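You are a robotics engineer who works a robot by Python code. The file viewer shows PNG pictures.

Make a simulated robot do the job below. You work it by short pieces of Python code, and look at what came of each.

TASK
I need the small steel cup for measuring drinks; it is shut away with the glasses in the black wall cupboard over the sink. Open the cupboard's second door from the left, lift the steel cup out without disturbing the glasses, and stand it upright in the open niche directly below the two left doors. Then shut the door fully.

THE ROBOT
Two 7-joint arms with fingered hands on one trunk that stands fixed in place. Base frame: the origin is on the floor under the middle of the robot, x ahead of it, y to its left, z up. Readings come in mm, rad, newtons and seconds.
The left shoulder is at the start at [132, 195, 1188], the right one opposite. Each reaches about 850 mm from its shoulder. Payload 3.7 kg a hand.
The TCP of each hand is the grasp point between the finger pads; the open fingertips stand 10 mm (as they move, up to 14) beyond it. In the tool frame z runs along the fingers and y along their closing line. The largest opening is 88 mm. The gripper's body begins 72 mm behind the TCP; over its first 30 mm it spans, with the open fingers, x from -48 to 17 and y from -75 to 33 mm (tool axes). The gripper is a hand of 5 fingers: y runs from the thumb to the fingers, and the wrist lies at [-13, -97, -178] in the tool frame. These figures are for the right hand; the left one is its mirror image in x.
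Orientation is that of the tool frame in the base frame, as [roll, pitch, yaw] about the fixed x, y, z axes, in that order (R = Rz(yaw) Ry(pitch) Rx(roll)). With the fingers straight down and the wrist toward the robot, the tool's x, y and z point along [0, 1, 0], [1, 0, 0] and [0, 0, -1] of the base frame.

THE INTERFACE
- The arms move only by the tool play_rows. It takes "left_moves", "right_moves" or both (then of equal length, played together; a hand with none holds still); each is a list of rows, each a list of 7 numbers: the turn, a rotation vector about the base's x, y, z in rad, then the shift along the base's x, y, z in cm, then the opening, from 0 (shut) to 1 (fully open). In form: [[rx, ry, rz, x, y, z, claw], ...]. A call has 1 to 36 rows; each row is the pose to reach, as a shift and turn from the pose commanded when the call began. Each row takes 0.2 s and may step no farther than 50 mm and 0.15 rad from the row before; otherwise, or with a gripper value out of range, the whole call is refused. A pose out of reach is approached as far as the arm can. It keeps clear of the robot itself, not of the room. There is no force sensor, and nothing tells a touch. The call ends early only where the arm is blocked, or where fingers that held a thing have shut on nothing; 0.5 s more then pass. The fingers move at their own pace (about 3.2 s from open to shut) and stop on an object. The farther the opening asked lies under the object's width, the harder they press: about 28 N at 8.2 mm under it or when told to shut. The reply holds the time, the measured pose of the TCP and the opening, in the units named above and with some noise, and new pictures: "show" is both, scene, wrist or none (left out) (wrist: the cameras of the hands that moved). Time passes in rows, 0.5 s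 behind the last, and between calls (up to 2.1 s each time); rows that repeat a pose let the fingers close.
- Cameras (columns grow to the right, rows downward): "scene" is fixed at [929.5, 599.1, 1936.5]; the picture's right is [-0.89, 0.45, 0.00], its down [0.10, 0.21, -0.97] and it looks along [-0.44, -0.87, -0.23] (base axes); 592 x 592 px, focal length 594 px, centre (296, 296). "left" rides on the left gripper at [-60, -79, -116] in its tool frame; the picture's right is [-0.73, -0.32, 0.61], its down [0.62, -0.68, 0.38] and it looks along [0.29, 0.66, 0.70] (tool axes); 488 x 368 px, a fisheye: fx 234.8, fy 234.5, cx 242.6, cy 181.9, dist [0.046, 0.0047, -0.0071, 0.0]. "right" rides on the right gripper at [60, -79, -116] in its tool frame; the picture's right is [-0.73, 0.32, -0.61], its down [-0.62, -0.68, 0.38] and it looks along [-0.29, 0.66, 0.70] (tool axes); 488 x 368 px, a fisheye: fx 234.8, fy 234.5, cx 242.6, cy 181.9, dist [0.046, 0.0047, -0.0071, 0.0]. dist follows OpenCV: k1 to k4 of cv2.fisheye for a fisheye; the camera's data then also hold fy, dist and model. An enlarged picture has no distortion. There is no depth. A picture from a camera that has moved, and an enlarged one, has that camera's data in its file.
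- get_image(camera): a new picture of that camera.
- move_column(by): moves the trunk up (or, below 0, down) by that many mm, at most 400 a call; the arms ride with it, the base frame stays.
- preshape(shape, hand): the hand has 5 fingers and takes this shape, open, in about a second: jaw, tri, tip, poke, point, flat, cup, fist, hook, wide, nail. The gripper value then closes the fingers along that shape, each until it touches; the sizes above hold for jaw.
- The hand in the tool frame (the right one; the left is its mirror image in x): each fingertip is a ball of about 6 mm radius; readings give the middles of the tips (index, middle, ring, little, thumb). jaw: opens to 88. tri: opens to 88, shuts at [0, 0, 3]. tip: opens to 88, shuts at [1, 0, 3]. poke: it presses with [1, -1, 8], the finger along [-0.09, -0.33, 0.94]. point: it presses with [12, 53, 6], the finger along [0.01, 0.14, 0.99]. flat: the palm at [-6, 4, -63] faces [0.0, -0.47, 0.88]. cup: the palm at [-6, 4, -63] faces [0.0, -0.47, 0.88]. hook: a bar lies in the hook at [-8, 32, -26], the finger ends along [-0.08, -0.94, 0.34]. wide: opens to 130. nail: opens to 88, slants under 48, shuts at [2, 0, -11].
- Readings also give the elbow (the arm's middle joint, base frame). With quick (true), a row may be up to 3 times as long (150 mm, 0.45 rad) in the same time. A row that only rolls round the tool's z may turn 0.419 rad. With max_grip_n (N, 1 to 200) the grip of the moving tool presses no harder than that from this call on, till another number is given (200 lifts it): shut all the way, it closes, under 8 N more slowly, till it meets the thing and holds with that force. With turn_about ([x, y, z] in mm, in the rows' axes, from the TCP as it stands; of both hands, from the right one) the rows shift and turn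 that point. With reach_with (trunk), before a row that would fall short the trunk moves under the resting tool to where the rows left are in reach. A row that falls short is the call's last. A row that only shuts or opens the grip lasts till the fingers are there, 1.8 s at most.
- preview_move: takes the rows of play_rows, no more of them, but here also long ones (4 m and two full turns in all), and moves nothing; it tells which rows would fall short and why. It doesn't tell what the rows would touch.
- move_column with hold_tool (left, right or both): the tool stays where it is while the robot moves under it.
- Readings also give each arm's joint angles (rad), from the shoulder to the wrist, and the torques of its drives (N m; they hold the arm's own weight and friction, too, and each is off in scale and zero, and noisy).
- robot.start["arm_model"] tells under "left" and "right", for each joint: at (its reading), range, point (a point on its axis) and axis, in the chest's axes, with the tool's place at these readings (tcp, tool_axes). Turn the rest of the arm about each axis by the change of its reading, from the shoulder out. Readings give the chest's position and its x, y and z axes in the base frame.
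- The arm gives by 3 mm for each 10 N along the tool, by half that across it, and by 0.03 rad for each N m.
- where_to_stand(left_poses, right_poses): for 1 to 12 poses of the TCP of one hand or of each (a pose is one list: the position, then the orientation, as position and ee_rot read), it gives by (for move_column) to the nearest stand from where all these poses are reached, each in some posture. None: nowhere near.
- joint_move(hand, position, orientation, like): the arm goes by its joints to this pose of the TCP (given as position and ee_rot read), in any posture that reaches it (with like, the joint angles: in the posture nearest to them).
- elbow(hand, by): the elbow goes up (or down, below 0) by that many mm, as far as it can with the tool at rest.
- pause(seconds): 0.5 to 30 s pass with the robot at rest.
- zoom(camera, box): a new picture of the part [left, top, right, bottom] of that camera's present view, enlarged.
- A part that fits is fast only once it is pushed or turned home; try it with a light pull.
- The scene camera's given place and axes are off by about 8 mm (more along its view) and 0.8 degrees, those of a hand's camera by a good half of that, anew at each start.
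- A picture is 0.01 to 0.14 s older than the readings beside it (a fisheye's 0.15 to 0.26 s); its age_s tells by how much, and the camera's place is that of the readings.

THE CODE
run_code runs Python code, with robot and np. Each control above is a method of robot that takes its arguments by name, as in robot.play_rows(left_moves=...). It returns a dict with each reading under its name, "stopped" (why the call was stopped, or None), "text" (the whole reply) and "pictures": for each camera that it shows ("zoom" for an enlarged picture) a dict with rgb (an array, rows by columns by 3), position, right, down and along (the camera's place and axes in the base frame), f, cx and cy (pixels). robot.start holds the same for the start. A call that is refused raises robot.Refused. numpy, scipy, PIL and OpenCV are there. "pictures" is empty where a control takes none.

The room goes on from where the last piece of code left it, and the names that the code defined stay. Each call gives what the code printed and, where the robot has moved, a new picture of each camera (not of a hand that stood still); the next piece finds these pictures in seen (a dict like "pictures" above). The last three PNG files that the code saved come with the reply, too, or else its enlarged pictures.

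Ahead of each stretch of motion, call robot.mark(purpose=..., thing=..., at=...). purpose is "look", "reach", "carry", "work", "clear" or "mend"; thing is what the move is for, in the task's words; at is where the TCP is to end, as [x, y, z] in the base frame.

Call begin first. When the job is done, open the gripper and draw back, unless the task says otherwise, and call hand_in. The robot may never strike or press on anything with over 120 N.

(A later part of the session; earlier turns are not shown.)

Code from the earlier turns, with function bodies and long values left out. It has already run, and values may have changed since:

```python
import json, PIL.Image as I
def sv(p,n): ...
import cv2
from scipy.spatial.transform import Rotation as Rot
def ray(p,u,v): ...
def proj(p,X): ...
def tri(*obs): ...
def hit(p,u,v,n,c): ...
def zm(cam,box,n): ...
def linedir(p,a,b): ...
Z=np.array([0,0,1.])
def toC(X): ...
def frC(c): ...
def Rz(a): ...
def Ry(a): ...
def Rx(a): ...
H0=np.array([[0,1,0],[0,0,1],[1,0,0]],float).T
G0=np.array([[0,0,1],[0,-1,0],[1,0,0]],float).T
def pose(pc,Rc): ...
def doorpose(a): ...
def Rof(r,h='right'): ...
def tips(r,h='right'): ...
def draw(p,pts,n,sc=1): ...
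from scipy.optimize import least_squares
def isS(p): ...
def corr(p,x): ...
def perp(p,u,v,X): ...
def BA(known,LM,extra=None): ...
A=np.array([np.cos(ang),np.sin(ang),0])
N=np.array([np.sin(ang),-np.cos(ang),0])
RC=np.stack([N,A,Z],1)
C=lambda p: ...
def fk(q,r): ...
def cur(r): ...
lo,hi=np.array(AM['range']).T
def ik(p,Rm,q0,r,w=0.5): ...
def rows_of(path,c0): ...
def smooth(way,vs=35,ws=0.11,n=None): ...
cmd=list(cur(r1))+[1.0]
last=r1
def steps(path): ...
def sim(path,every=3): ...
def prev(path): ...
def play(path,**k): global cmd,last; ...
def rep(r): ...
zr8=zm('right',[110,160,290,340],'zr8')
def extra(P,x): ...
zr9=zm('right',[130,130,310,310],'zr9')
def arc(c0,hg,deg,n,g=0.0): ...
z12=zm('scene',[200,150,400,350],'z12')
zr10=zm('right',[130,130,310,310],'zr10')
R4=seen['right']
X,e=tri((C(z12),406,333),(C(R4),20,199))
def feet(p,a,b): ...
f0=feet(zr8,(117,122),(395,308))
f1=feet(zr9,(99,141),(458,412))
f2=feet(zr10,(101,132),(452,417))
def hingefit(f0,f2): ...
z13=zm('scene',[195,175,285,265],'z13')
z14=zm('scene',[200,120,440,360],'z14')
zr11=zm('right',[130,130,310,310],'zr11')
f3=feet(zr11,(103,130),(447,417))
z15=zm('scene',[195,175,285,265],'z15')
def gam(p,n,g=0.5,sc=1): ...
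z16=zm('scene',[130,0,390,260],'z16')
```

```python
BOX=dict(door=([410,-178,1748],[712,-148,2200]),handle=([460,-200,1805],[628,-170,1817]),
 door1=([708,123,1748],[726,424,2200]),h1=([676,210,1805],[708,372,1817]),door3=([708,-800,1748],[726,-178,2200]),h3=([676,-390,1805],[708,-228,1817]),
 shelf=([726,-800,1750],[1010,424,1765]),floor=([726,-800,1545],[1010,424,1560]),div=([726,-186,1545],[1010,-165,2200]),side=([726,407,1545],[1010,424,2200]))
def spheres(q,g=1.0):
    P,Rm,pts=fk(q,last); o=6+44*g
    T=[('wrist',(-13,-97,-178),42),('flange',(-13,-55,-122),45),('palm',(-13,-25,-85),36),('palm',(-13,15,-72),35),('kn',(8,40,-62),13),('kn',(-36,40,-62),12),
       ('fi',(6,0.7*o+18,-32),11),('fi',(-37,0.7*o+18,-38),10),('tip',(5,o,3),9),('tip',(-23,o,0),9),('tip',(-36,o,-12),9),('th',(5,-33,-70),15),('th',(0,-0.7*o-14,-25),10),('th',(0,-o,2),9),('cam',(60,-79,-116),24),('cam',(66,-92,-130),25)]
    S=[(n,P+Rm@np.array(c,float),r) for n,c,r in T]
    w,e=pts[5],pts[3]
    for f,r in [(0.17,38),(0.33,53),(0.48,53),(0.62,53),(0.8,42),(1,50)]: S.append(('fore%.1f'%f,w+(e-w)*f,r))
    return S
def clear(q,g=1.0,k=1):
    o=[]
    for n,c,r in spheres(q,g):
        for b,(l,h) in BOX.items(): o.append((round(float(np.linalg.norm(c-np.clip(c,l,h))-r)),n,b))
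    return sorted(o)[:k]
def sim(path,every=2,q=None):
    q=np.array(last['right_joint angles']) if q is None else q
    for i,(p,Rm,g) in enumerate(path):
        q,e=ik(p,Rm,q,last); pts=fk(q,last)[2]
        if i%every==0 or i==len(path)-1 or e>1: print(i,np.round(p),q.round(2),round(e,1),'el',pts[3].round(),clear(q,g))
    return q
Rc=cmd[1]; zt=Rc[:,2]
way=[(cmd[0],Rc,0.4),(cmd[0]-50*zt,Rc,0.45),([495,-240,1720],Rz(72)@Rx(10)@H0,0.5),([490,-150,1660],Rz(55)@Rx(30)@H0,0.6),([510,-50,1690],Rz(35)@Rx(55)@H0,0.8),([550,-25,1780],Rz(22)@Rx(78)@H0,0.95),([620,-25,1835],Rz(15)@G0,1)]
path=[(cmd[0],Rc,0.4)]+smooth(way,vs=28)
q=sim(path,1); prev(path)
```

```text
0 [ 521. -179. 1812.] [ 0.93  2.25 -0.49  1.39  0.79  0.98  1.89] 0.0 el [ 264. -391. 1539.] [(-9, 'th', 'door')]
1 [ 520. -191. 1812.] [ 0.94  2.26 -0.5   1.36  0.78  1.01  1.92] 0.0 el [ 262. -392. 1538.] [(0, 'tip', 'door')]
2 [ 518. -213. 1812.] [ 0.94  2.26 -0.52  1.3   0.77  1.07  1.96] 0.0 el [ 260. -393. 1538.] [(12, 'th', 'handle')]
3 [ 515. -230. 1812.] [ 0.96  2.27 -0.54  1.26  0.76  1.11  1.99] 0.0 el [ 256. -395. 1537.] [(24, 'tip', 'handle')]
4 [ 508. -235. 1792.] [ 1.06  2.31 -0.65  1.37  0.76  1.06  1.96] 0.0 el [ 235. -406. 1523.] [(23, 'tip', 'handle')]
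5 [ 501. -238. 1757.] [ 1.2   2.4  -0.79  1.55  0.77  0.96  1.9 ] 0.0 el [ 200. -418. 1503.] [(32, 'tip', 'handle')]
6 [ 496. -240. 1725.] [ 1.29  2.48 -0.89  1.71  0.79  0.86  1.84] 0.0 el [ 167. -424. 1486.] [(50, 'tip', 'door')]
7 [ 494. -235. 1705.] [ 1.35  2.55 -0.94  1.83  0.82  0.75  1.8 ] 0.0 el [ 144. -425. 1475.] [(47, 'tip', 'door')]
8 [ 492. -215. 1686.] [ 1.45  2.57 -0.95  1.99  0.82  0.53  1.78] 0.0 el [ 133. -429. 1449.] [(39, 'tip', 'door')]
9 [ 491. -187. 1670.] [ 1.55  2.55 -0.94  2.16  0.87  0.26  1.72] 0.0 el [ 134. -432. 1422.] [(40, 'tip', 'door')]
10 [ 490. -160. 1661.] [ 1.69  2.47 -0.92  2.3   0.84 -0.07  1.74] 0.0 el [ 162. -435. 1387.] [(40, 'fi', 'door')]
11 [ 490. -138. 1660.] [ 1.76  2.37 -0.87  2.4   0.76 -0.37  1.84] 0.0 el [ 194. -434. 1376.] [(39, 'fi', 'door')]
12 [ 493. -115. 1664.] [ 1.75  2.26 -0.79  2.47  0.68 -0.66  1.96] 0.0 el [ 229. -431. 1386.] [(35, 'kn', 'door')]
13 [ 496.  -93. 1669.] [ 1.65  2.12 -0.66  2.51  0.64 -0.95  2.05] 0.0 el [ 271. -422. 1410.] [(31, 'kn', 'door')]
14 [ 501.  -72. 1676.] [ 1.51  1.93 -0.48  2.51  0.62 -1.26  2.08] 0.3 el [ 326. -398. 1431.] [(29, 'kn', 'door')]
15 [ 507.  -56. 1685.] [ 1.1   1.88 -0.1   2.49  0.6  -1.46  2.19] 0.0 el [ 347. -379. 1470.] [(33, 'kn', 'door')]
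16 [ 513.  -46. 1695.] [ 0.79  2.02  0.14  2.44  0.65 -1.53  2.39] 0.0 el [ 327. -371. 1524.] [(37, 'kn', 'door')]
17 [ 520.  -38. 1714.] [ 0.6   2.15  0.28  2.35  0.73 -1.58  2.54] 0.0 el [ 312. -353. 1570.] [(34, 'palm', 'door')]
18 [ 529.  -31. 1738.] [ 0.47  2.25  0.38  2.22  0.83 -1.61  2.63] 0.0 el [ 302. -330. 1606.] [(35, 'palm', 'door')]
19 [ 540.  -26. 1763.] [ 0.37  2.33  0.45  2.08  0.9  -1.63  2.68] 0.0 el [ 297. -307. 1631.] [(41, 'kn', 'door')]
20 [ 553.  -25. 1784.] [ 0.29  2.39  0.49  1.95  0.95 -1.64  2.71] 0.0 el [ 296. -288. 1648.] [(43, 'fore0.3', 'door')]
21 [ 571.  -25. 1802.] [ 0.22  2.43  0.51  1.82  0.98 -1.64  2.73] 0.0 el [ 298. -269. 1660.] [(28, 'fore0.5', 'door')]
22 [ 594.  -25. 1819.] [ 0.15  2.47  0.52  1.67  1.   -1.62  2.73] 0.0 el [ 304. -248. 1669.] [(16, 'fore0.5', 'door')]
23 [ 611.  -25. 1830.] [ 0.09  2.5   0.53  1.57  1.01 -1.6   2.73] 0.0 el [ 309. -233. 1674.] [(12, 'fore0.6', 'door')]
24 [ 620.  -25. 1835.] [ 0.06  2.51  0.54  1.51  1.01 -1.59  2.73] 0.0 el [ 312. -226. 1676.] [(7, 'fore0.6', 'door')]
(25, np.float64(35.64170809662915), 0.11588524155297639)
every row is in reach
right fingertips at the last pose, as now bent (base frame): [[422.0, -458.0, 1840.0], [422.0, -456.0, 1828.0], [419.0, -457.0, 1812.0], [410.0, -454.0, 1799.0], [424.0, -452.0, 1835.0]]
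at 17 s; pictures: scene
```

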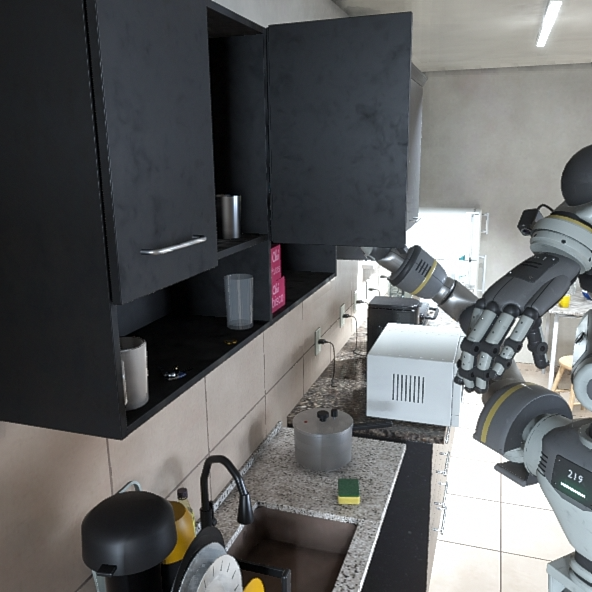

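```python
def ik_el(p,Rm,q0,ez):
    def f(q):
        P,Rr,pts=fk(q,last); return np.concatenate([P-p,300*Rot.from_matrix(Rr@Rm.T).as_rotvec(),[0.1*(pts[3][2]-ez)],0.05*(q-q0)])
    s=least_squares(f,np.clip(q0,lo+1e-3,hi-1e-3),bounds=(lo,hi)); return s.x,np.linalg.norm(s.fun[:6])
def family(p,Rm,q,zs):
    for ez in zs:
        q,e=ik_el(np.array(p,float),Rm,q,ez); print(ez,q.round(2),round(e,1),fk(q,last)[2][3].round(),clear(q,1,2))
    print()
family([620,-25,1835],Rz(15)@G0,q,[1670,1640,1610,1580,1560,1540])
family([790,-85,1835],Rz(15)@G0,q,[1670,1640,1610,1580,1560])
family([790,-85,1835],Rz(0)@G0,q,[1670,1640,1610,1580,1560])
family([790,30,1825],Rz(30)@G0,q,[1670,1640,1610,1580,1560])
family([780,90,1630],Rz(30)@G0,q,[1600,1550,1500,1450,1400])
family(cmd[0],cmd[1],np.array(last['right_joint angles']),[1540,1500,1450,1420,1400])
```

```text
1670 [ 0.04  2.47  0.6   1.51  0.97 -1.63  2.71] 0.0 [ 324. -227. 1670.] [(2, 'fore0.6', 'door'), (9, 'fore0.5', 'door')]
1640 [-0.15  2.33  0.95  1.51  0.74 -1.79  2.57] 0.0 [ 372. -221. 1640.] [(-6, 'fore0.6', 'door'), (3, 'fore0.5', 'door')]
1610 [-0.4   2.26  1.35  1.51  0.5  -1.9   2.4 ] 0.0 [ 413. -201. 1610.] [(13, 'fore0.6', 'door'), (16, 'fore0.5', 'door')]
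1580 [-0.7   2.26  1.8   1.51  0.22 -1.97  2.19] 0.0 [ 448. -167. 1580.] [(37, 'fore0.5', 'door'), (40, 'fore0.6', 'door')]
1560 [-0.9   2.31  2.11  1.51  0.   -1.99  2.03] 0.0 [ 465. -134. 1560.] [(52, 'fi', 'door'), (53, 'fi', 'door')]
1540 [-1.08  2.42  2.43  1.51 -0.26 -1.97  1.83] 0.0 [ 477.  -89. 1540.] [(52, 'fi', 'door'), (53, 'fi', 'door')]

1670 [-0.19  2.57  0.21  0.93  1.19 -1.02  2.62] 0.0 [ 359. -167. 1669.] [(-16, 'fore0.6', 'door'), (-5, 'fore0.5', 'door')]
1640 [-0.28  2.41  0.62  0.93  0.88 -1.18  2.51] 0.0 [ 391. -182. 1640.] [(-10, 'fore0.5', 'door'), (-9, 'fore0.6', 'door')]
1610 [-0.44  2.3   1.08  0.93  0.6  -1.3   2.38] 0.0 [ 421. -180. 1610.] [(-3, 'fore0.5', 'door'), (-3, 'palm', 'door')]
1580 [-0.69  2.27  1.61  0.93  0.29 -1.38  2.21] 0.0 [ 449. -162. 1580.] [(-3, 'palm', 'door'), (9, 'fi', 'div')]
1560 [-0.89  2.3   2.05  0.93  0.04 -1.4   2.07] 0.0 [ 465. -137. 1560.] [(-3, 'palm', 'door'), (9, 'fi', 'div')]

1670 [-0.41  2.57  0.52  0.73  0.9  -1.32  2.59] 0.2 [ 394. -122. 1650.] [(13, 'palm', 'door'), (15, 'kn', 'door')]
1640 [-0.46  2.52  0.71  0.72  0.74 -1.37  2.55] 0.0 [ 404. -125. 1640.] [(13, 'palm', 'door'), (15, 'kn', 'door')]
1610 [-0.63  2.43  1.28  0.72  0.31 -1.46  2.39] 0.0 [ 433. -121. 1610.] [(13, 'palm', 'door'), (15, 'kn', 'door')]
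1580 [-0.87  2.44  1.95  0.72 -0.17 -1.47  2.2 ] 0.0 [ 455.  -97. 1580.] [(13, 'palm', 'door'), (15, 'kn', 'door')]
1560 [-1.05  2.55  2.57  0.72 -0.65 -1.39  2.01] 0.0 [ 463.  -56. 1561.] [(13, 'palm', 'door'), (15, 'kn', 'door')]

1670 [-0.31  2.57  0.43  0.94  1.19 -0.94  2.59] 0.0 [ 376. -142. 1662.] [(12, 'kn', 'shelf'), (12, 'palm', 'shelf')]
1640 [-0.39  2.46  0.74  0.94  0.98 -1.06  2.52] 0.0 [ 400. -149. 1640.] [(12, 'kn', 'shelf'), (12, 'palm', 'shelf')]
1610 [-0.56  2.37  1.18  0.94  0.72 -1.19  2.39] 0.0 [ 429. -146. 1610.] [(12, 'kn', 'shelf'), (12, 'palm', 'shelf')]
1580 [-0.78  2.35  1.67  0.94  0.44 -1.28  2.24] 0.0 [ 454. -128. 1580.] [(12, 'kn', 'shelf'), (12, 'palm', 'shelf')]
1560 [-0.95  2.38  2.03  0.94  0.23 -1.32  2.11] 0.0 [ 467. -105. 1560.] [(12, 'kn', 'shelf'), (12, 'palm', 'shelf')]

1600 [-0.58  2.19  0.83  1.57  0.54 -1.35  3.  ] 0.6 [ 452. -191. 1562.] [(22, 'kn', 'floor'), (22, 'palm', 'floor')]
1550 [-0.64  2.16  0.93  1.57  0.5  -1.38  2.96] 0.0 [ 459. -192. 1550.] [(22, 'kn', 'floor'), (22, 'palm', 'floor')]
1500 [-0.97  2.08  1.42  1.57  0.34 -1.46  2.78] 0.0 [ 482. -184. 1500.] [(22, 'kn', 'floor'), (22, 'palm', 'floor')]
1450 [-1.15  2.08  1.67  1.57  0.26 -1.49  2.68] 0.1 [ 491. -176. 1476.] [(22, 'kn', 'floor'), (22, 'palm', 'floor')]
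1400 [-1.15  2.08  1.67  1.57  0.26 -1.49  2.69] 0.3 [ 491. -176. 1476.] [(22, 'kn', 'floor'), (22, 'palm', 'floor')]

1540 [ 0.93  2.26 -0.49  1.39  0.8   0.98  1.89] 0.0 [ 263. -391. 1540.] [(-9, 'th', 'door'), (-9, 'tip', 'door')]
1500 [ 1.06  2.09 -0.37  1.39  0.46  0.87  2.08] 0.0 [ 297. -396. 1500.] [(-9, 'th', 'door'), (-9, 'tip', 'door')]
1450 [ 1.26  1.82 -0.2   1.39 -0.15  0.82  2.48] 0.0 [ 358. -376. 1450.] [(-9, 'th', 'door'), (-9, 'tip', 'door')]
1420 [ 2.97  1.58 -1.58  1.39 -0.67  0.93  2.81] 0.1 [ 414. -334. 1424.] [(-9, 'th', 'door'), (-9, 'tip', 'door')]
1400 [ 2.97  1.58 -1.58  1.39 -0.67  0.93  2.81] 0.3 [ 414. -334. 1424.] [(-9, 'th', 'door'), (-9, 'tip', 'door')]
at 17 s; pictures: none, as the robot has not moved
```

```python
def jac(q):
    P,Rm,pts=fk(q,last); J=np.zeros((6,7))
    for i in range(7):
        d=np.zeros(7);d[i]=1e-5;P2,R2_,_=fk(q+d,last); J[:3,i]=(P2-P)/1e-5; J[3:,i]=300*Rot.from_matrix(R2_@Rm.T).as_rotvec()/1e-5
    return J
for n_,zl,y3,ro in [(560,1660,55,30),(560,1660,70,30),(580,1650,75,50),(560,1660,40,10),(600,1660,60,10)]:
    way=[(cmd[0],Rc,0.4),(cmd[0]-50*zt,Rc,0.45),([n_-30,-235,1715],Rz(78)@Rx(ro/3)@H0,0.5),([n_,-150,zl],Rz(y3)@Rx(ro)@H0,0.6),([n_+10,-20,zl+15],Rz(y3*0.6+8)@Rx(ro*0.65+30)@H0,0.8),([n_*0.5+305,20,1760],Rz(y3*0.2+16)@Rx(ro*0.3+60)@H0,0.95),([630,10,1835],Rz(20)@G0,1)]
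    path=smooth(way,vs=28); print(n_,zl,y3,ro); sim(path,3)
```

```text
560 1660 55 30
0 [ 519. -191. 1812.] [ 0.94  2.26 -0.5   1.36  0.78  1.01  1.92] 0.0 el [ 261. -392. 1538.] [(0, 'tip', 'door')]
3 [ 518. -232. 1794.] [ 1.02  2.28 -0.62  1.32  0.76  1.09  1.97] 0.0 el [ 249. -401. 1526.] [(20, 'tip', 'handle')]
6 [ 533. -234. 1707.] [ 1.25  2.39 -0.93  1.63  0.8   0.92  1.84] 0.0 el [ 201. -422. 1488.] [(45, 'tip', 'door')]
9 [ 553. -184. 1667.] [ 1.47  2.4  -0.99  2.02  0.97  0.31  1.57] 0.0 el [ 187. -433. 1439.] [(42, 'tip', 'door')]
12 [ 564. -111. 1662.] [ 1.03  2.57 -0.8   2.29  2.58  0.54  0.29] 0.0 el [ 162. -396. 1556.] [(36, 'kn', 'door')]
13 [ 565.  -80. 1664.] [ 0.91  2.57 -0.67  2.34  2.86  0.68  0.14] 2.3 el [ 175. -380. 1583.] [(36, 'kn', 'door')]
14 [ 567.  -50. 1668.] [ 0.77  2.57 -0.62  2.35  2.86  0.81  0.22] 27.4 el [ 194. -360. 1610.] [(50, 'kn', 'door')]
15 [ 569.  -27. 1673.] [ 0.67  2.57 -0.59  2.34  2.86  0.91  0.3 ] 53.7 el [ 209. -343. 1626.] [(62, 'kn', 'door')]
16 [ 572.  -11. 1681.] [ 0.61  2.57 -0.57  2.32  2.86  0.95  0.36] 81.5 el [ 219. -333. 1635.] [(66, 'kn', 'door')]
17 [ 575.    3. 1701.] [ 0.56  2.57 -0.55  2.27  2.86  0.96  0.42] 115.6 el [ 227. -324. 1642.] [(60, 'kn', 'door')]
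18 [ 578.   14. 1726.] [ 0.53  2.57 -0.52  2.2   2.86  0.92  0.49] 150.6 el [ 232. -318. 1646.] [(46, 'kn', 'door')]
19 [ 583.   20. 1752.] [ 0.5   2.57 -0.5   2.11  2.86  0.85  0.57] 180.1 el [ 237. -313. 1649.] [(31, 'kn', 'door')]
20 [ 590.   20. 1774.] [ 0.48  2.57 -0.48  2.01  2.86  0.75  0.67] 200.9 el [ 240. -309. 1652.] [(14, 'palm', 'door')]
21 [ 600.   19. 1794.] [ 0.44  2.57 -0.45  1.88  2.86  0.62  0.79] 219.5 el [ 247. -301. 1656.] [(-4, 'palm', 'door')]
22 [ 614.   16. 1815.] [ 0.38  2.57 -0.42  1.71  2.86  0.42  0.94] 235.6 el [ 258. -289. 1662.] [(-16, 'palm', 'door')]
23 [ 625.   12. 1828.] [ 0.32  2.57 -0.38  1.55  2.86  0.25  1.04] 244.2 el [ 268. -278. 1666.] [(-35, 'flange', 'door')]
24 [ 630.   10. 1835.] [ 0.28  2.57 -0.37  1.46  2.86  0.15  1.1 ] 247.8 el [ 275. -270. 1668.] [(-40, 'flange', 'door')]
560 1660 70 30
0 [ 519. -191. 1812.] [ 0.94  2.26 -0.5   1.36  0.78  1.01  1.92] 0.0 el [ 261. -392. 1538.] [(1, 'tip', 'door')]
3 [ 518. -232. 1791.] [ 1.03  2.28 -0.63  1.33  0.76  1.08  1.96] 0.0 el [ 247. -402. 1525.] [(20, 'tip', 'handle')]
6 [ 535. -230. 1702.] [ 1.25  2.39 -0.95  1.65  0.81  0.9   1.84] 0.0 el [ 200. -423. 1487.] [(44, 'tip', 'door')]
9 [ 560. -153. 1660.] [ 1.37  2.36 -0.98  2.01  1.01  0.38  1.66] 0.0 el [ 203. -429. 1459.] [(40, 'fi', 'door')]
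12 [ 566.  -63. 1666.] [ 1.84  1.96 -1.02  2.27  0.62 -0.61  1.93] 0.0 el [ 327. -399. 1386.] [(39, 'kn', 'door')]
15 [ 573.   -5. 1688.] [ 1.87  1.53 -0.94  2.31  0.43 -1.37  2.02] 0.0 el [ 431. -315. 1426.] [(65, 'palm', 'door')]
18 [ 583.   20. 1754.] [ 2.04  1.1  -0.99  2.04  0.23 -1.85  1.96] 0.0 el [ 481. -199. 1490.] [(80, 'palm', 'door')]
21 [ 614.   16. 1814.] [ 2.16  0.86 -1.01  1.64  0.09 -1.95  2.03] 0.0 el [ 475. -136. 1542.] [(74, 'fore0.5', 'door')]
23 [ 630.   10. 1835.] [ 2.21  0.79 -1.01  1.47  0.05 -1.94  2.07] 0.0 el [ 467. -118. 1560.] [(70, 'fore0.5', 'door')]
580 1650 75 50
0 [ 519. -191. 1812.] [ 0.94  2.26 -0.5   1.36  0.78  1.01  1.92] 0.0 el [ 261. -392. 1538.] [(0, 'tip', 'door')]
3 [ 522. -232. 1794.] [ 1.01  2.28 -0.62  1.32  0.76  1.07  1.97] 0.0 el [ 249. -400. 1528.] [(20, 'tip', 'handle')]
6 [ 553. -234. 1708.] [ 1.18  2.38 -0.93  1.59  0.82  0.89  1.94] 0.0 el [ 209. -418. 1501.] [(46, 'tip', 'door')]
9 [ 571. -193. 1663.] [ 1.16  2.46 -0.99  1.84  0.95  0.63  2.01] 0.0 el [ 185. -416. 1512.] [(52, 'tip', 'door')]
12 [ 583. -127. 1651.] [ 1.29  2.34 -0.89  2.05  1.12  0.12  1.92] 0.0 el [ 214. -424. 1477.] [(56, 'kn', 'door')]
15 [ 589.  -36. 1661.] [ 1.52  1.87 -0.73  2.26  0.64 -0.88  2.24] 0.0 el [ 350. -385. 1425.] [(61, 'kn', 'door')]
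18 [ 592.    8. 1706.] [ 1.72  1.28 -0.69  2.18  0.38 -1.67  2.04] 0.0 el [ 474. -245. 1437.] [(72, 'palm', 'door')]
21 [ 602.   19. 1785.] [ 2.    0.91 -0.85  1.82  0.08 -1.95  1.95] 0.0 el [ 488. -142. 1508.] [(85, 'fore0.3', 'door')]
24 [ 630.   10. 1835.] [ 2.14  0.75 -0.89  1.47 -0.05 -1.94  2.  ] 0.0 el [ 472. -102. 1552.] [(79, 'fore0.5', 'door')]
560 1660 40 10
0 [ 519. -191. 1812.] [ 0.94  2.26 -0.5   1.36  0.78  1.01  1.92] 0.0 el [ 261. -392. 1538.] [(1, 'tip', 'door')]
3 [ 518. -232. 1790.] [ 1.03  2.27 -0.62  1.33  0.75  1.09  1.95] 0.0 el [ 250. -402. 1524.] [(20, 'tip', 'handle')]
6 [ 533. -233. 1706.] [ 1.27  2.34 -0.92  1.6   0.76  0.97  1.74] 0.0 el [ 214. -423. 1480.] [(45, 'tip', 'door')]
9 [ 549. -197. 1671.] [ 1.52  2.39 -1.    1.98  0.84  0.39  1.36] 0.0 el [ 190. -434. 1428.] [(40, 'tip', 'door')]
12 [ 561. -139. 1660.] [ 2.01  2.14 -1.14  2.26  0.55 -0.39  1.34] 0.0 el [ 281. -414. 1344.] [(34, 'kn', 'door')]
15 [ 567.  -46. 1669.] [ 2.1   1.76 -1.25  2.4   0.24 -1.12  1.72] 0.0 el [ 386. -361. 1390.] [(51, 'palm', 'door')]
18 [ 575.    3. 1701.] [ 2.11  1.38 -1.24  2.29  0.18 -1.63  1.88] 0.0 el [ 455. -276. 1454.] [(74, 'palm', 'door')]
21 [ 587.   20. 1766.] [ 2.2   1.06 -1.2   1.97  0.16 -1.89  1.96] 0.0 el [ 474. -195. 1515.] [(84, 'kn', 'door')]
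24 [ 617.   15. 1819.] [ 2.25  0.87 -1.15  1.61  0.14 -1.94  2.09] 0.0 el [ 467. -145. 1555.] [(68, 'fore0.5', 'door')]
26 [ 630.   10. 1835.] [ 2.28  0.81 -1.12  1.47  0.13 -1.93  2.13] 0.0 el [ 461. -131. 1568.] [(63, 'fore0.5', 'door')]
600 1660 60 10
0 [ 518. -191. 1812.] [ 0.94  2.26 -0.5   1.36  0.78  1.01  1.92] 0.0 el [ 261. -393. 1538.] [(1, 'tip', 'door')]
3 [ 525. -232. 1796.] [ 0.99  2.26 -0.59  1.28  0.75  1.11  1.96] 0.0 el [ 258. -398. 1529.] [(20, 'tip', 'handle')]
6 [ 572. -235. 1712.] [ 1.17  2.23 -0.86  1.42  0.74  1.04  1.77] 0.0 el [ 257. -412. 1490.] [(45, 'tip', 'door')]
9 [ 597. -167. 1662.] [ 1.39  2.23 -1.01  1.83  0.88  0.53  1.36] 0.0 el [ 247. -424. 1447.] [(37, 'fi', 'door')]
12 [ 607.  -81. 1664.] [ 2.14  1.93 -1.35  2.13  0.54 -0.36  1.49] 0.0 el [ 346. -385. 1356.] [(33, 'kn', 'door')]
15 [ 610.  -15. 1678.] [ 2.21  1.65 -1.42  2.24  0.27 -1.04  1.89] 0.0 el [ 411. -338. 1404.] [(62, 'palm', 'door')]
18 [ 606.   15. 1731.] [ 2.27  1.29 -1.38  2.1   0.26 -1.58  1.99] 0.0 el [ 458. -260. 1479.] [(75, 'palm', 'door')]
21 [ 609.   20. 1785.] [ 2.33  1.05 -1.34  1.85  0.26 -1.83  2.1 ] 0.0 el [ 464. -199. 1534.] [(70, 'fore0.3', 'door')]
24 [ 627.   12. 1830.] [ 2.37  0.86 -1.29  1.52  0.25 -1.91  2.2 ] 0.0 el [ 454. -154. 1574.] [(54, 'fore0.5', 'door')]
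25 [ 630.   10. 1835.] [ 2.38  0.84 -1.29  1.47  0.25 -1.92  2.22] 0.0 el [ 452. -148. 1579.] [(52, 'fore0.6', 'door')]
at 17 s; pictures: none, as the robot has not moved
```

```python
family([625,20,1835],Rz(20)@G0,q,[1670,1640,1610])
robot.mark(purpose='clear',thing="handle of the cupboard's second door",at=list(map(float,frC(cmd[0]-50*zt))))
r6=play([(cmd[0],Rc,0.4)])
zr12=zm('right',[130,130,310,310],'zr12')
n_,zl,y3,ro=585,1660,62,10
way=[(cmd[0],Rc,0.4),(cmd[0]-50*zt,Rc,0.45),([n_-30,-235,1715],Rz(78)@Rx(ro/3)@H0,0.5),([n_,-150,zl],Rz(y3)@Rx(ro)@H0,0.6),([n_+10,-20,zl+15],Rz(y3*0.6+8)@Rx(ro*0.65+30)@H0,0.8),([n_*0.5+305,20,1760],Rz(y3*0.2+16)@Rx(ro*0.3+60)@H0,0.95),([630,15,1835],Rz(20)@G0,1)]
path=smooth(way,vs=28); sim(path,3); prev(path)
```

```text
1670 [-0.07  2.48  0.72  1.47  0.95 -1.6   2.7 ] 0.0 [ 340. -204. 1670.] [(6, 'fore0.6', 'door'), (27, 'fore0.5', 'door')]
1640 [-0.27  2.36  1.07  1.47  0.73 -1.75  2.57] 0.0 [ 385. -195. 1640.] [(8, 'fore0.6', 'door'), (29, 'fore0.5', 'door')]
1610 [-0.51  2.31  1.46  1.47  0.49 -1.87  2.41] 0.0 [ 423. -174. 1610.] [(30, 'fore0.6', 'door'), (42, 'fore0.5', 'door')]

stopped None t 18.3 pos [ 520.  -179.2 1811.4] err [-0.7 -0.3 -0.9] [ 0.002 -0.001  0.002] grip 35.4
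 q [0.937, 2.25, -0.49, 1.391, 0.787, 0.979, 1.894] tq [-2.36, 9.28, 6.17, -1.53, 0.49, -0.3, -0.04] el [ 263. -390. 1540.] chest [32.2, -0.8, 1398.0]
 tips [[4.7, 22.7, 3.2], [-9.3, 23.4, 2.7], [-22.9, 24.8, 0.1], [-36.0, 26.0, -10.4], [0.0, -26.1, 2.3]]
0 [ 519. -191. 1812.] [ 0.94  2.26 -0.5   1.36  0.78  1.01  1.92] 0.0 el [ 261. -393. 1538.] [(1, 'tip', 'door')]
3 [ 522. -232. 1794.] [ 1.    2.26 -0.6   1.3   0.75  1.1   1.96] 0.0 el [ 256. -399. 1527.] [(20, 'tip', 'handle')]
6 [ 559. -233. 1708.] [ 1.21  2.27 -0.9   1.5   0.75  1.01  1.76] 0.0 el [ 242. -417. 1485.] [(44, 'tip', 'door')]
9 [ 583. -161. 1661.] [ 1.42  2.25 -1.01  1.88  0.88  0.5   1.37] 0.0 el [ 239. -426. 1442.] [(37, 'fi', 'door')]
12 [ 592.  -76. 1665.] [ 2.12  1.94 -1.31  2.17  0.55 -0.39  1.52] 0.0 el [ 342. -388. 1356.] [(34, 'kn', 'door')]
15 [ 595.  -13. 1679.] [ 2.18  1.65 -1.36  2.28  0.3  -1.08  1.89] 0.0 el [ 411. -339. 1405.] [(62, 'palm', 'door')]
18 [ 597.   15. 1732.] [ 2.24  1.28 -1.33  2.12  0.27 -1.61  1.97] 0.0 el [ 460. -257. 1479.] [(75, 'palm', 'door')]
21 [ 603.   20. 1786.] [ 2.3   1.04 -1.29  1.86  0.25 -1.84  2.08] 0.0 el [ 467. -196. 1532.] [(71, 'fore0.3', 'door')]
24 [ 627.   16. 1830.] [ 2.35  0.85 -1.26  1.52  0.22 -1.92  2.19] 0.0 el [ 457. -147. 1572.] [(59, 'fore0.5', 'door')]
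25 [ 630.   15. 1835.] [ 2.35  0.82 -1.25  1.46  0.22 -1.92  2.2 ] 0.0 el [ 454. -141. 1578.] [(57, 'fore0.6', 'door')]
(26, np.float64(35.46666416536623), 0.12146701192783162)
every row is in reach
right fingertips at the last pose, as now bent (base frame): [[449.0, -458.0, 1840.0], [449.0, -458.0, 1826.0], [446.0, -457.0, 1812.0], [436.0, -455.0, 1799.0], [468.0, -414.0, 1835.0]]
at 18 s; pictures: scene, right, zr12.png
```

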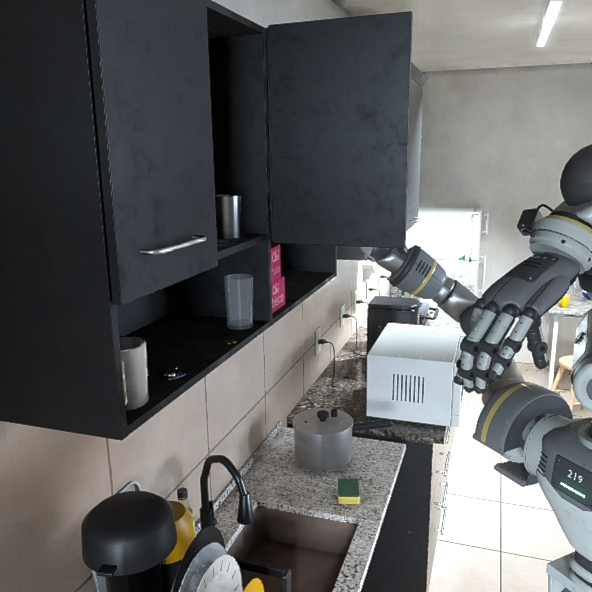

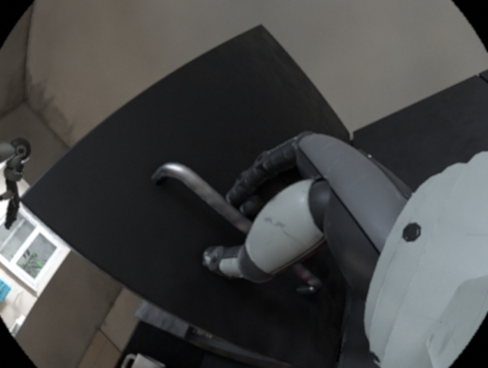

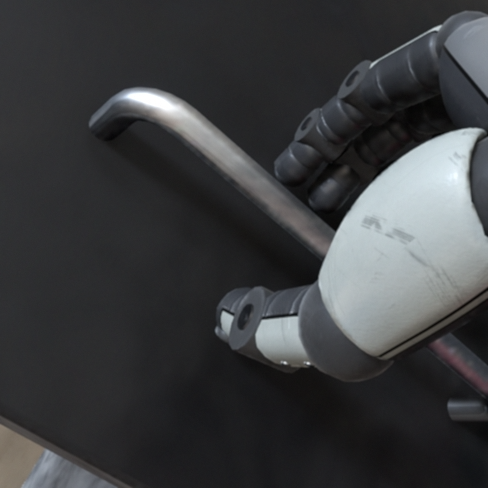

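```python
path_out=list(path); way_out=list(way)
robot.mark(purpose='reach',thing="small steel cup",at=list(map(float,frC(path[-1][0]))))
r7=play(path)
```

```text
stopped None t 24.3 pos [ 631.9   14.1 1834.1] err [ 1.9 -0.9 -0.9] [ 0.     0.001 -0.001] grip 81.9
 q [2.508, 0.848, -1.496, 1.459, 0.372, -1.88, 2.316] tq [10.84, -6.38, 4.1, -0.97, -0.55, 0.36, -0.06] el [ 440. -163. 1591.] chest [32.0, -0.4, 1397.6]
 tips [[6.5, 49.1, 1.7], [-10.3, 50.0, 2.7], [-22.4, 49.9, 0.9], [-35.8, 44.7, -14.8], [-0.1, -50.1, -0.2]]
at 24 s; pictures: scene, right
```

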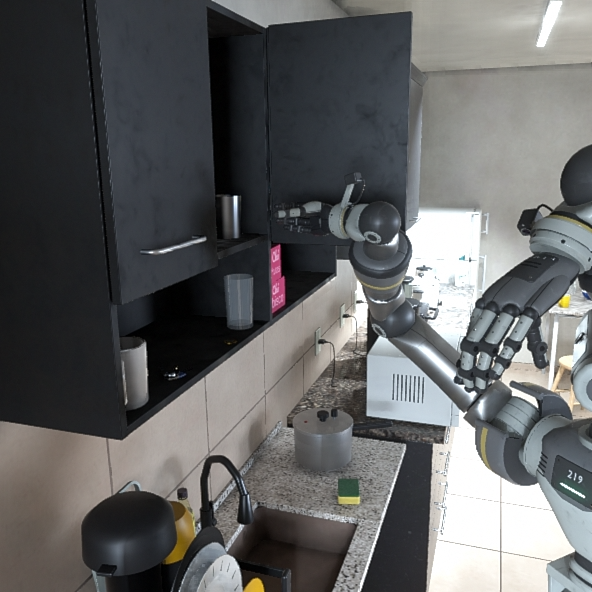

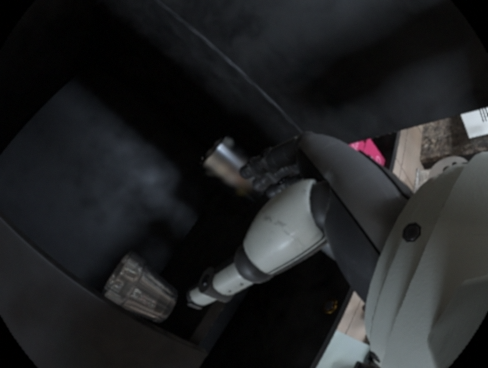

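```python
R7=robot.get_image(camera='right')['pictures']['right']
def upright(p,n,yaw=0,pitch=10,f=450,W=1000,Hh=800,g=0.5):
    p=C(p); M=RC@Rz(yaw)@Ry(pitch); al=M[:,0]; ri=-M[:,1]; dn=-M[:,2]
    u,v=np.meshgrid(np.arange(W),np.arange(Hh)); D=((u-W/2)/f)[...,None]*ri+((v-Hh/2)/f)[...,None]*dn+al
    cx,cy,cz=D@p['right'],D@p['down'],D@p['along']
    if p.get('model')=='fisheye':
        r=np.hypot(cx,cy);th=np.arctan2(r,cz);k=p['dist'];td=th*(1+k[0]*th**2+k[1]*th**4+k[2]*th**6)
        mx=p['cx']+p['f']*td*cx/r;my=p['cy']+p['fy']*td*cy/r
    else: mx=p['cx']+p['f']*cx/cz;my=p['cy']+p['f']*cy/cz
    im=cv2.remap(np.asarray(p['rgb']).astype('uint8'),mx.astype('float32'),my.astype('float32'),cv2.INTER_CUBIC)
    im=(255*(im/255.)**g).astype('uint8'); I.fromarray(im).save(n+'.png')
    return dict(rgb=im,position=p['position'],right=ri,down=dn,along=al,f=f,cx=W/2,cy=Hh/2)
U7=upright(R7,'u7',yaw=-10)
zr13=zm('right',[185,120,285,220],'zr13');gam(zr13,'zr13',0.5,2)
zr14=zm('right',[70,150,270,350],'zr14');gam(zr14,'zr14',0.45,2)
```

```text
at 28 s; pictures: u7.png, zr13.png, zr14.png
```

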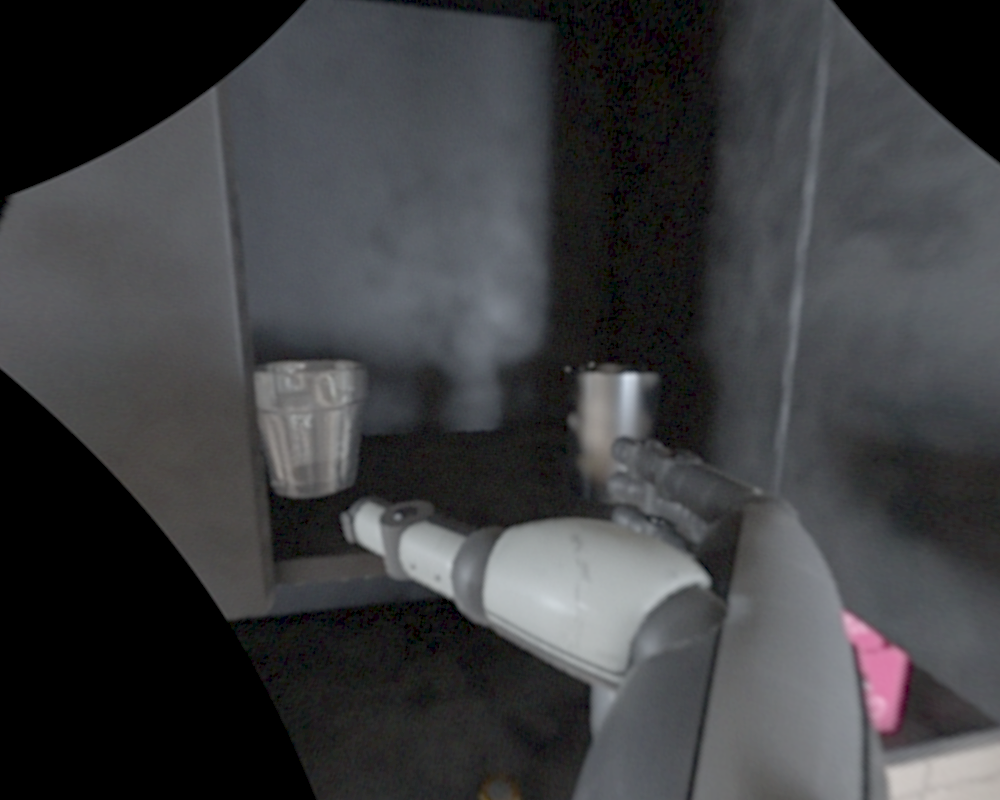

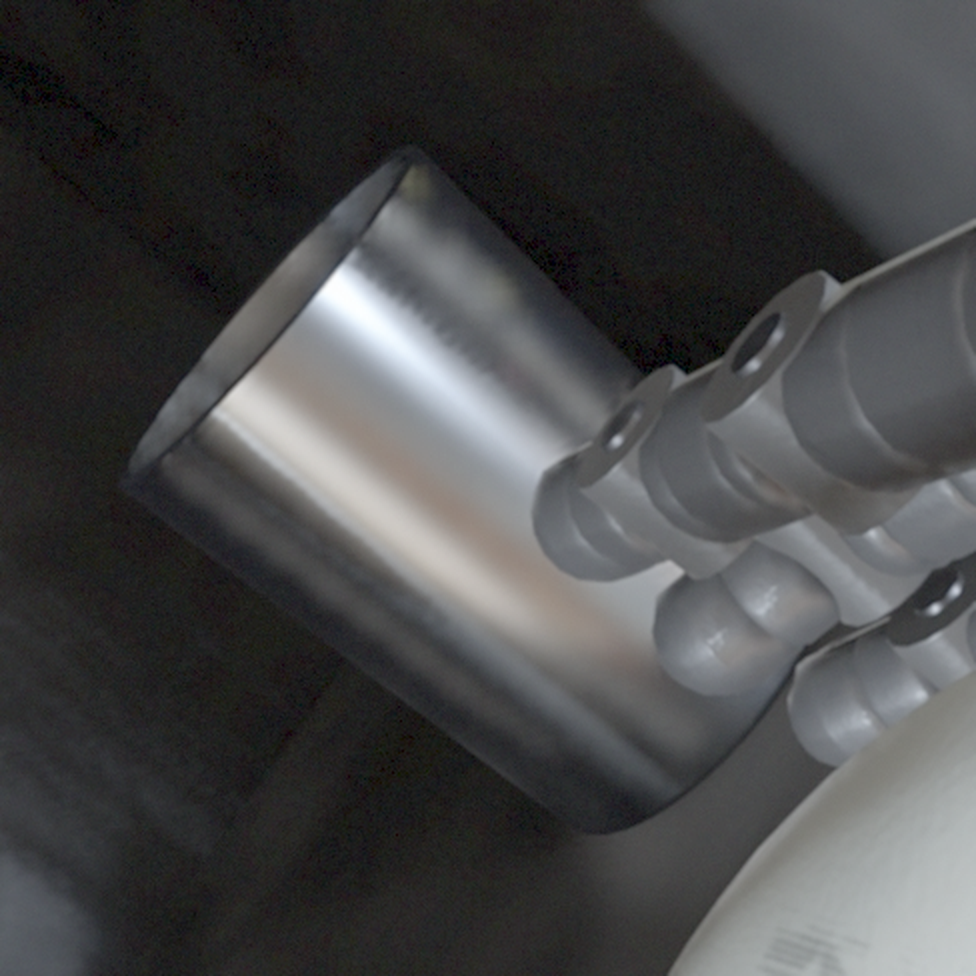

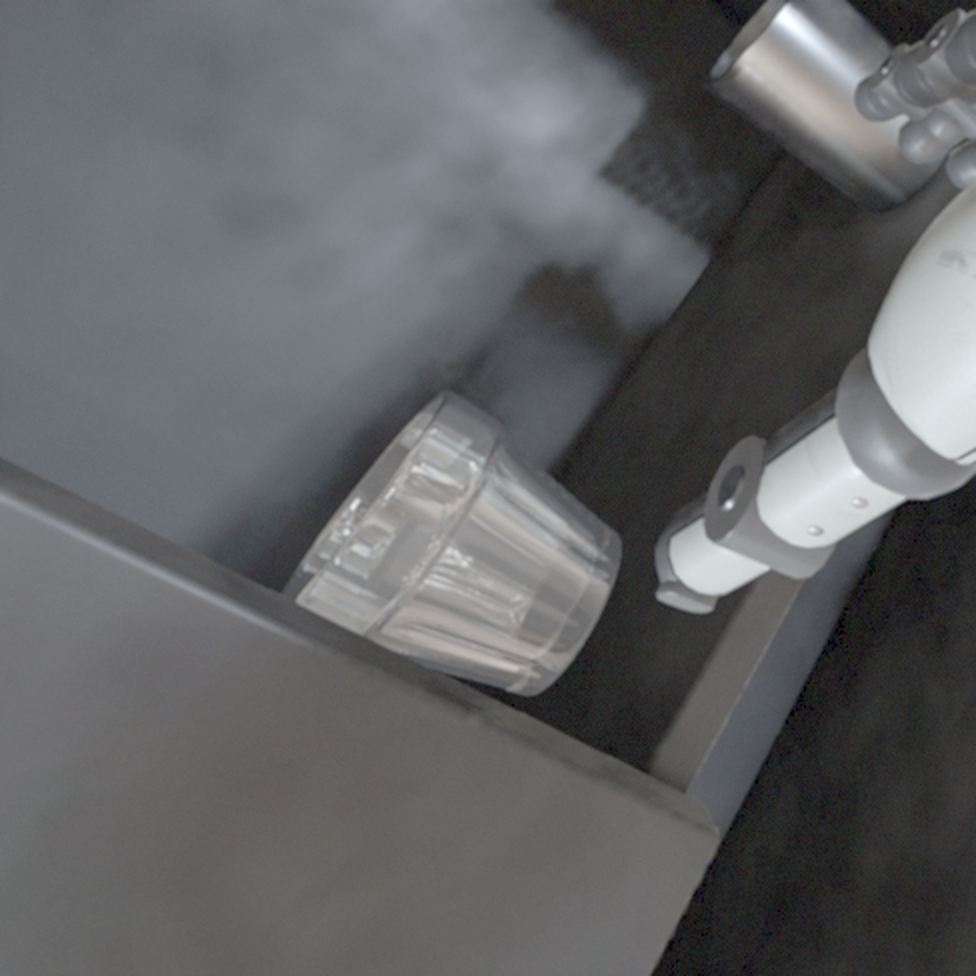

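```python
def circ_d(p,uv,c,r):
    t=np.linspace(0,2*np.pi,721); P=frC(np.array(c,float))+r*(np.cos(t)[:,None]*N+np.sin(t)[:,None]*A)
    o,d=ray(p,*uv); w=P-o; e=w-np.outer(w@d,d); return np.linalg.norm(e,axis=1).min()
rim=[(z15,(603,270)),(z15,(430,286)),(z15,(430,260)),(z15,(267,285)),(z15,(267,266)),(zr13,(122,484)),(zr13,(415,146)),(zr13,(295,318)),(zr13,(256,297))]
bas=[(z15,(420,847)),(z15,(550,833)),(z15,(300,843)),(z15,(598,815)),(zr13,(595,833)),(zr13,(680,795)),(zr13,(750,728))]
def f(x): return [circ_d(C(p),np.array(uv)/2,[x[0],x[1],x[2]],x[3]) for p,uv in rim]+[circ_d(C(p),np.array(uv)/2,[x[0],x[1],x[4]],x[5]) for p,uv in bas]
s=least_squares(f,[795,-95,1858,32,1764,29]);print(s.x,s.fun.round(1)); cup=s.x
print('glass',toC(hit(U7,315,484,Z,1764)), 'shelf edge',toC(hit(U7,330,583,N,726)), 'div edge',toC(hit(U7,790,350,N,726)),toC(hit(U7,820,50,N,726)),'door1',toC(hit(U7,268,612,N,708)))
zr15=zm('right',[230,30,400,200],'zr15');U15=upright(zr15,'zr15',yaw=-48,pitch=10,f=1000,g=0.5)
```

```text
[ 787.039  -85.598 1859.25    51.424 1766.507   27.528] [0.7 2.  2.  1.8 1.1 0.2 0.2 1.8 3.4 0.2 0.4 0.5 0.1 0.3 0.1 0.1]
glass [ 843.768  130.812 1764.   ] shelf edge [ 726.      98.968 1748.768] div edge [ 726.    -172.056 1872.306] [ 726.    -169.94  2033.027] door1 [ 708.     125.155 1746.981]
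at 30 s; pictures: zr15.png
```

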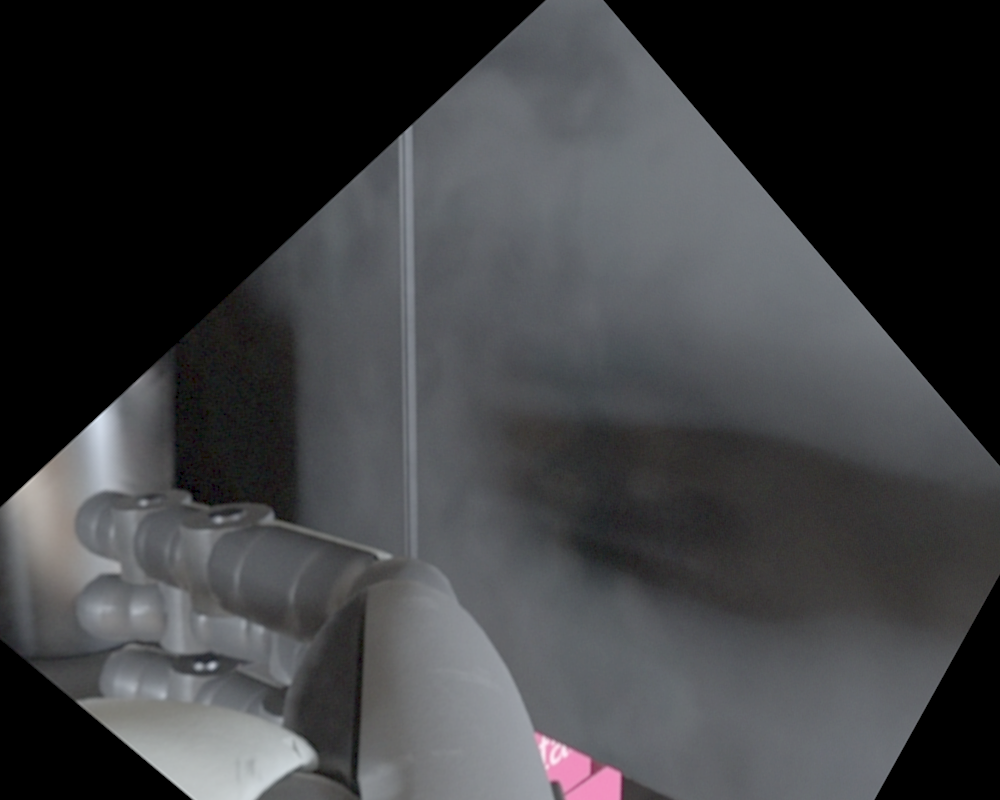

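```python
def tang(p,uv,c):
    o,d=ray(C(p),*uv); o=toC(o);d=toC(d); h=d[:2]/np.linalg.norm(d[:2]); w=np.array(c[:2])-o[:2]
    return h[0]*w[1]-h[1]*w[0], o[2]+d[2]/np.linalg.norm(d[:2])*(w@h)
for p,uv in [(z15,(604,270)),(z15,(599,810)),(zr13,(121,485)),(zr13,(418,145)),(zr13,(570,822)),(zr13,(640,370))]:
    print(np.round(tang(p,np.array(uv)/2,cup),1))
def f2(x): return f(x)+[3*(abs(tang(p,np.array(uv)/2,x)[0])-x[3]) for p,uv in [(z15,(604,270)),(zr13,(121,485)),(zr13,(418,145))]]+[3*(abs(tang(p,np.array(uv)/2,x)[0])-x[5]-0.5) for p,uv in [(z15,(599,810)),(zr13,(570,822))]]
s=least_squares(f2,[787,-86,1858,31,1765,28]);print(s.x,s.fun.round(1)); cup=s.x
print('div',toC(hit(U15,402,300,N,726)),'door back edge',toC(hit(U15,415,300,N,712)),toC(hit(U15,537,735,Z,1748)),toC(hit(U15,720,803,Z,1748)))
print([toC(hit(C(z15),u/2,v/2,Z,1748.1)) for u,v in [(1027,893),(1183,899),(1005,872)]])
```

```text
[  31.1 1855.8]
[  27.6 1767.9]
[ -31.3 1854.9]
[  34.1 1854.6]
[ -27.6 1768.5]
[  31.9 1807.8]
[ 790.392  -88.619 1855.078   33.093 1765.793   28.977] [ 0.1  0.6  0.3  0.7  0.2  0.2  0.1  0.4  1.2  0.1  0.6  0.2  0.5  0.4  0.5  0.5 -0.4  0.2  0.2 -0.1 -0.3]
div [ 726.    -169.937 1865.699] door back edge [ 712.    -162.474 1866.818] [ 655.66  -154.072 1748.   ] [ 600.362 -158.741 1748.   ]
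[array([ 708.151, -153.135, 1748.1  ]), array([ 680.2  , -153.632, 1748.1  ]), array([ 720.565, -175.173, 1748.1  ])]
at 30 s; pictures: none, as the robot has not moved
```

```python
BOX['door']=([410,-176,1748],[712,-152,2200])
Gc=Rz(-2)@G0
way=[cmd,([700,-58,1832],Rz(3)@G0,1),([738,-77,1831],Gc,1)]
p1=smooth(way,vs=20,ws=0.06); 
p2=smooth([p1[-1],([770,-85,1831],Gc,1),([791,-88,1831],Gc,1)],n=7)
q=sim(p1+p2,1); prev(p1+p2)
```

```text
0 [ 633.   10. 1835.] [ 2.51  0.85 -1.5   1.45  0.36 -1.89  2.31] 0.0 el [ 438. -163. 1594.] [(42, 'fore0.6', 'door')]
1 [ 640.   -1. 1834.] [ 2.51  0.85 -1.52  1.44  0.33 -1.89  2.31] 0.0 el [ 438. -165. 1593.] [(42, 'fore0.6', 'door')]
2 [ 652.  -15. 1834.] [ 2.52  0.86 -1.54  1.4   0.3  -1.88  2.3 ] 0.0 el [ 439. -167. 1591.] [(41, 'fore0.6', 'door')]
3 [ 664.  -29. 1833.] [ 2.52  0.86 -1.57  1.36  0.26 -1.87  2.3 ] 0.0 el [ 440. -167. 1590.] [(41, 'fore0.6', 'door')]
4 [ 677.  -41. 1833.] [ 2.51  0.86 -1.59  1.32  0.23 -1.85  2.3 ] 0.0 el [ 440. -166. 1590.] [(41, 'fore0.6', 'door')]
5 [ 691.  -52. 1832.] [ 2.51  0.86 -1.61  1.26  0.2  -1.83  2.3 ] 0.0 el [ 441. -164. 1589.] [(34, 'fi', 'door')]
6 [ 705.  -61. 1832.] [ 2.5   0.85 -1.62  1.2   0.17 -1.8   2.31] 0.0 el [ 442. -160. 1590.] [(25, 'fi', 'door')]
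7 [ 721.  -70. 1831.] [ 2.49  0.83 -1.64  1.12  0.15 -1.76  2.32] 0.0 el [ 443. -154. 1590.] [(18, 'fi', 'door')]
8 [ 732.  -75. 1831.] [ 2.48  0.82 -1.65  1.06  0.14 -1.73  2.33] 0.0 el [ 443. -148. 1591.] [(14, 'fi', 'door')]
9 [ 738.  -77. 1831.] [ 2.47  0.81 -1.65  1.03  0.13 -1.71  2.33] 0.0 el [ 443. -145. 1592.] [(12, 'fi', 'door')]
10 [ 741.  -78. 1831.] [ 2.47  0.81 -1.65  1.01  0.13 -1.7   2.33] 0.0 el [ 443. -144. 1592.] [(11, 'fi', 'door')]
11 [ 748.  -80. 1831.] [ 2.46  0.8  -1.65  0.98  0.13 -1.67  2.33] 0.0 el [ 443. -141. 1592.] [(9, 'fi', 'door')]
12 [ 759.  -83. 1831.] [ 2.46  0.79 -1.65  0.92  0.13 -1.63  2.34] 0.0 el [ 444. -136. 1593.] [(9, 'fi', 'door')]
13 [ 770.  -85. 1831.] [ 2.45  0.77 -1.65  0.86  0.13 -1.59  2.34] 0.0 el [ 443. -130. 1594.] [(13, 'fi', 'door')]
14 [ 780.  -87. 1831.] [ 2.43  0.75 -1.65  0.79  0.13 -1.54  2.34] 0.0 el [ 443. -122. 1596.] [(15, 'fi', 'div')]
15 [ 787.  -88. 1831.] [ 2.43  0.73 -1.65  0.74  0.14 -1.5   2.34] 0.0 el [ 442. -116. 1598.] [(15, 'fi', 'div')]
16 [ 791.  -88. 1831.] [ 2.42  0.72 -1.65  0.71  0.14 -1.48  2.34] 0.0 el [ 442. -112. 1598.] [(14, 'fi', 'div')]
(17, np.float64(18.520661000826657), 0.05760775829057268)
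every row is in reach
right fingertips at the last pose, as now bent (base frame): [[462.0, -657.0, 1837.0], [462.0, -658.0, 1821.0], [460.0, -656.0, 1808.0], [454.0, -642.0, 1795.0], [534.0, -589.0, 1831.0]]
at 32 s; pictures: scene
```

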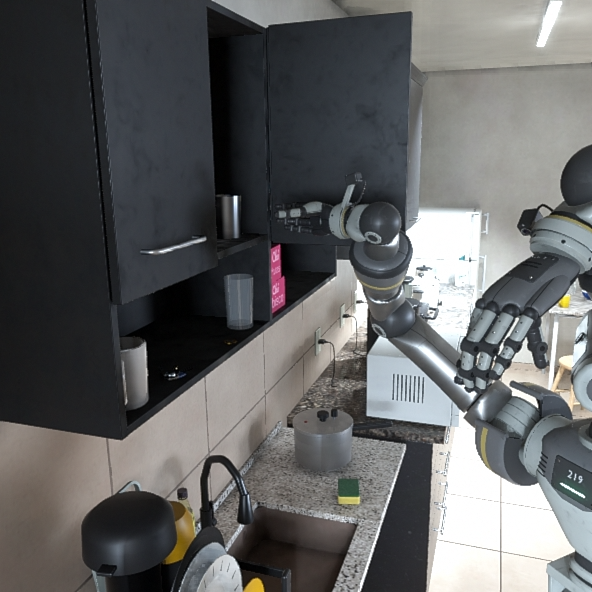

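```python
robot.mark(purpose='reach',thing="small steel cup",at=list(map(float,frC([791,-88,1831]))))
r8=play(p1)
R8=robot.get_image(camera='right')['pictures']['right']
def cuppts(x,n=24):
    t=np.linspace(0,2*np.pi,n,endpoint=False)
    return [frC([x[0]+r*np.cos(a),x[1]+r*np.sin(a),z]) for a in t for r,z in [(x[3],x[2]),(x[5],x[4])]]
zr16=zm('right',[110,120,310,320],'zr16'); q16=dict(C(zr16)); q16['rgb']=(255*(zr16['rgb']/255.)**0.5); draw(q16,cuppts(cup)+list(tips(r8)),'zr16',2)
z17=zm('scene',[200,160,320,280],'z17'); q17=dict(C(z17)); q17['rgb']=(255*(z17['rgb']/255.)**0.6); draw(q17,cuppts(cup)+list(tips(r8)),'z17',1)
U8=upright(R8,'u8',yaw=-30)
```

```text
stopped None t 34.1 pos [ 740.3  -77.9 1832.6] err [ 2.3 -0.9  1.6] [ 0.002 -0.007 -0.001] grip 81.9
 q [2.452, 0.808, -1.614, 1.014, 0.106, -1.705, 2.323] tq [11.97, -8.19, 4.02, 0.09, -0.56, 0.44, -0.03] el [ 444. -141. 1588.] chest [32.0, -0.6, 1397.4]
 tips [[6.5, 49.1, 1.7], [-10.3, 50.0, 2.7], [-22.4, 49.9, 0.9], [-35.8, 44.7, -14.8], [-0.1, -50.1, -0.2]]
at 35 s; pictures: scene, right, zr16.png, z17.png, u8.png
```

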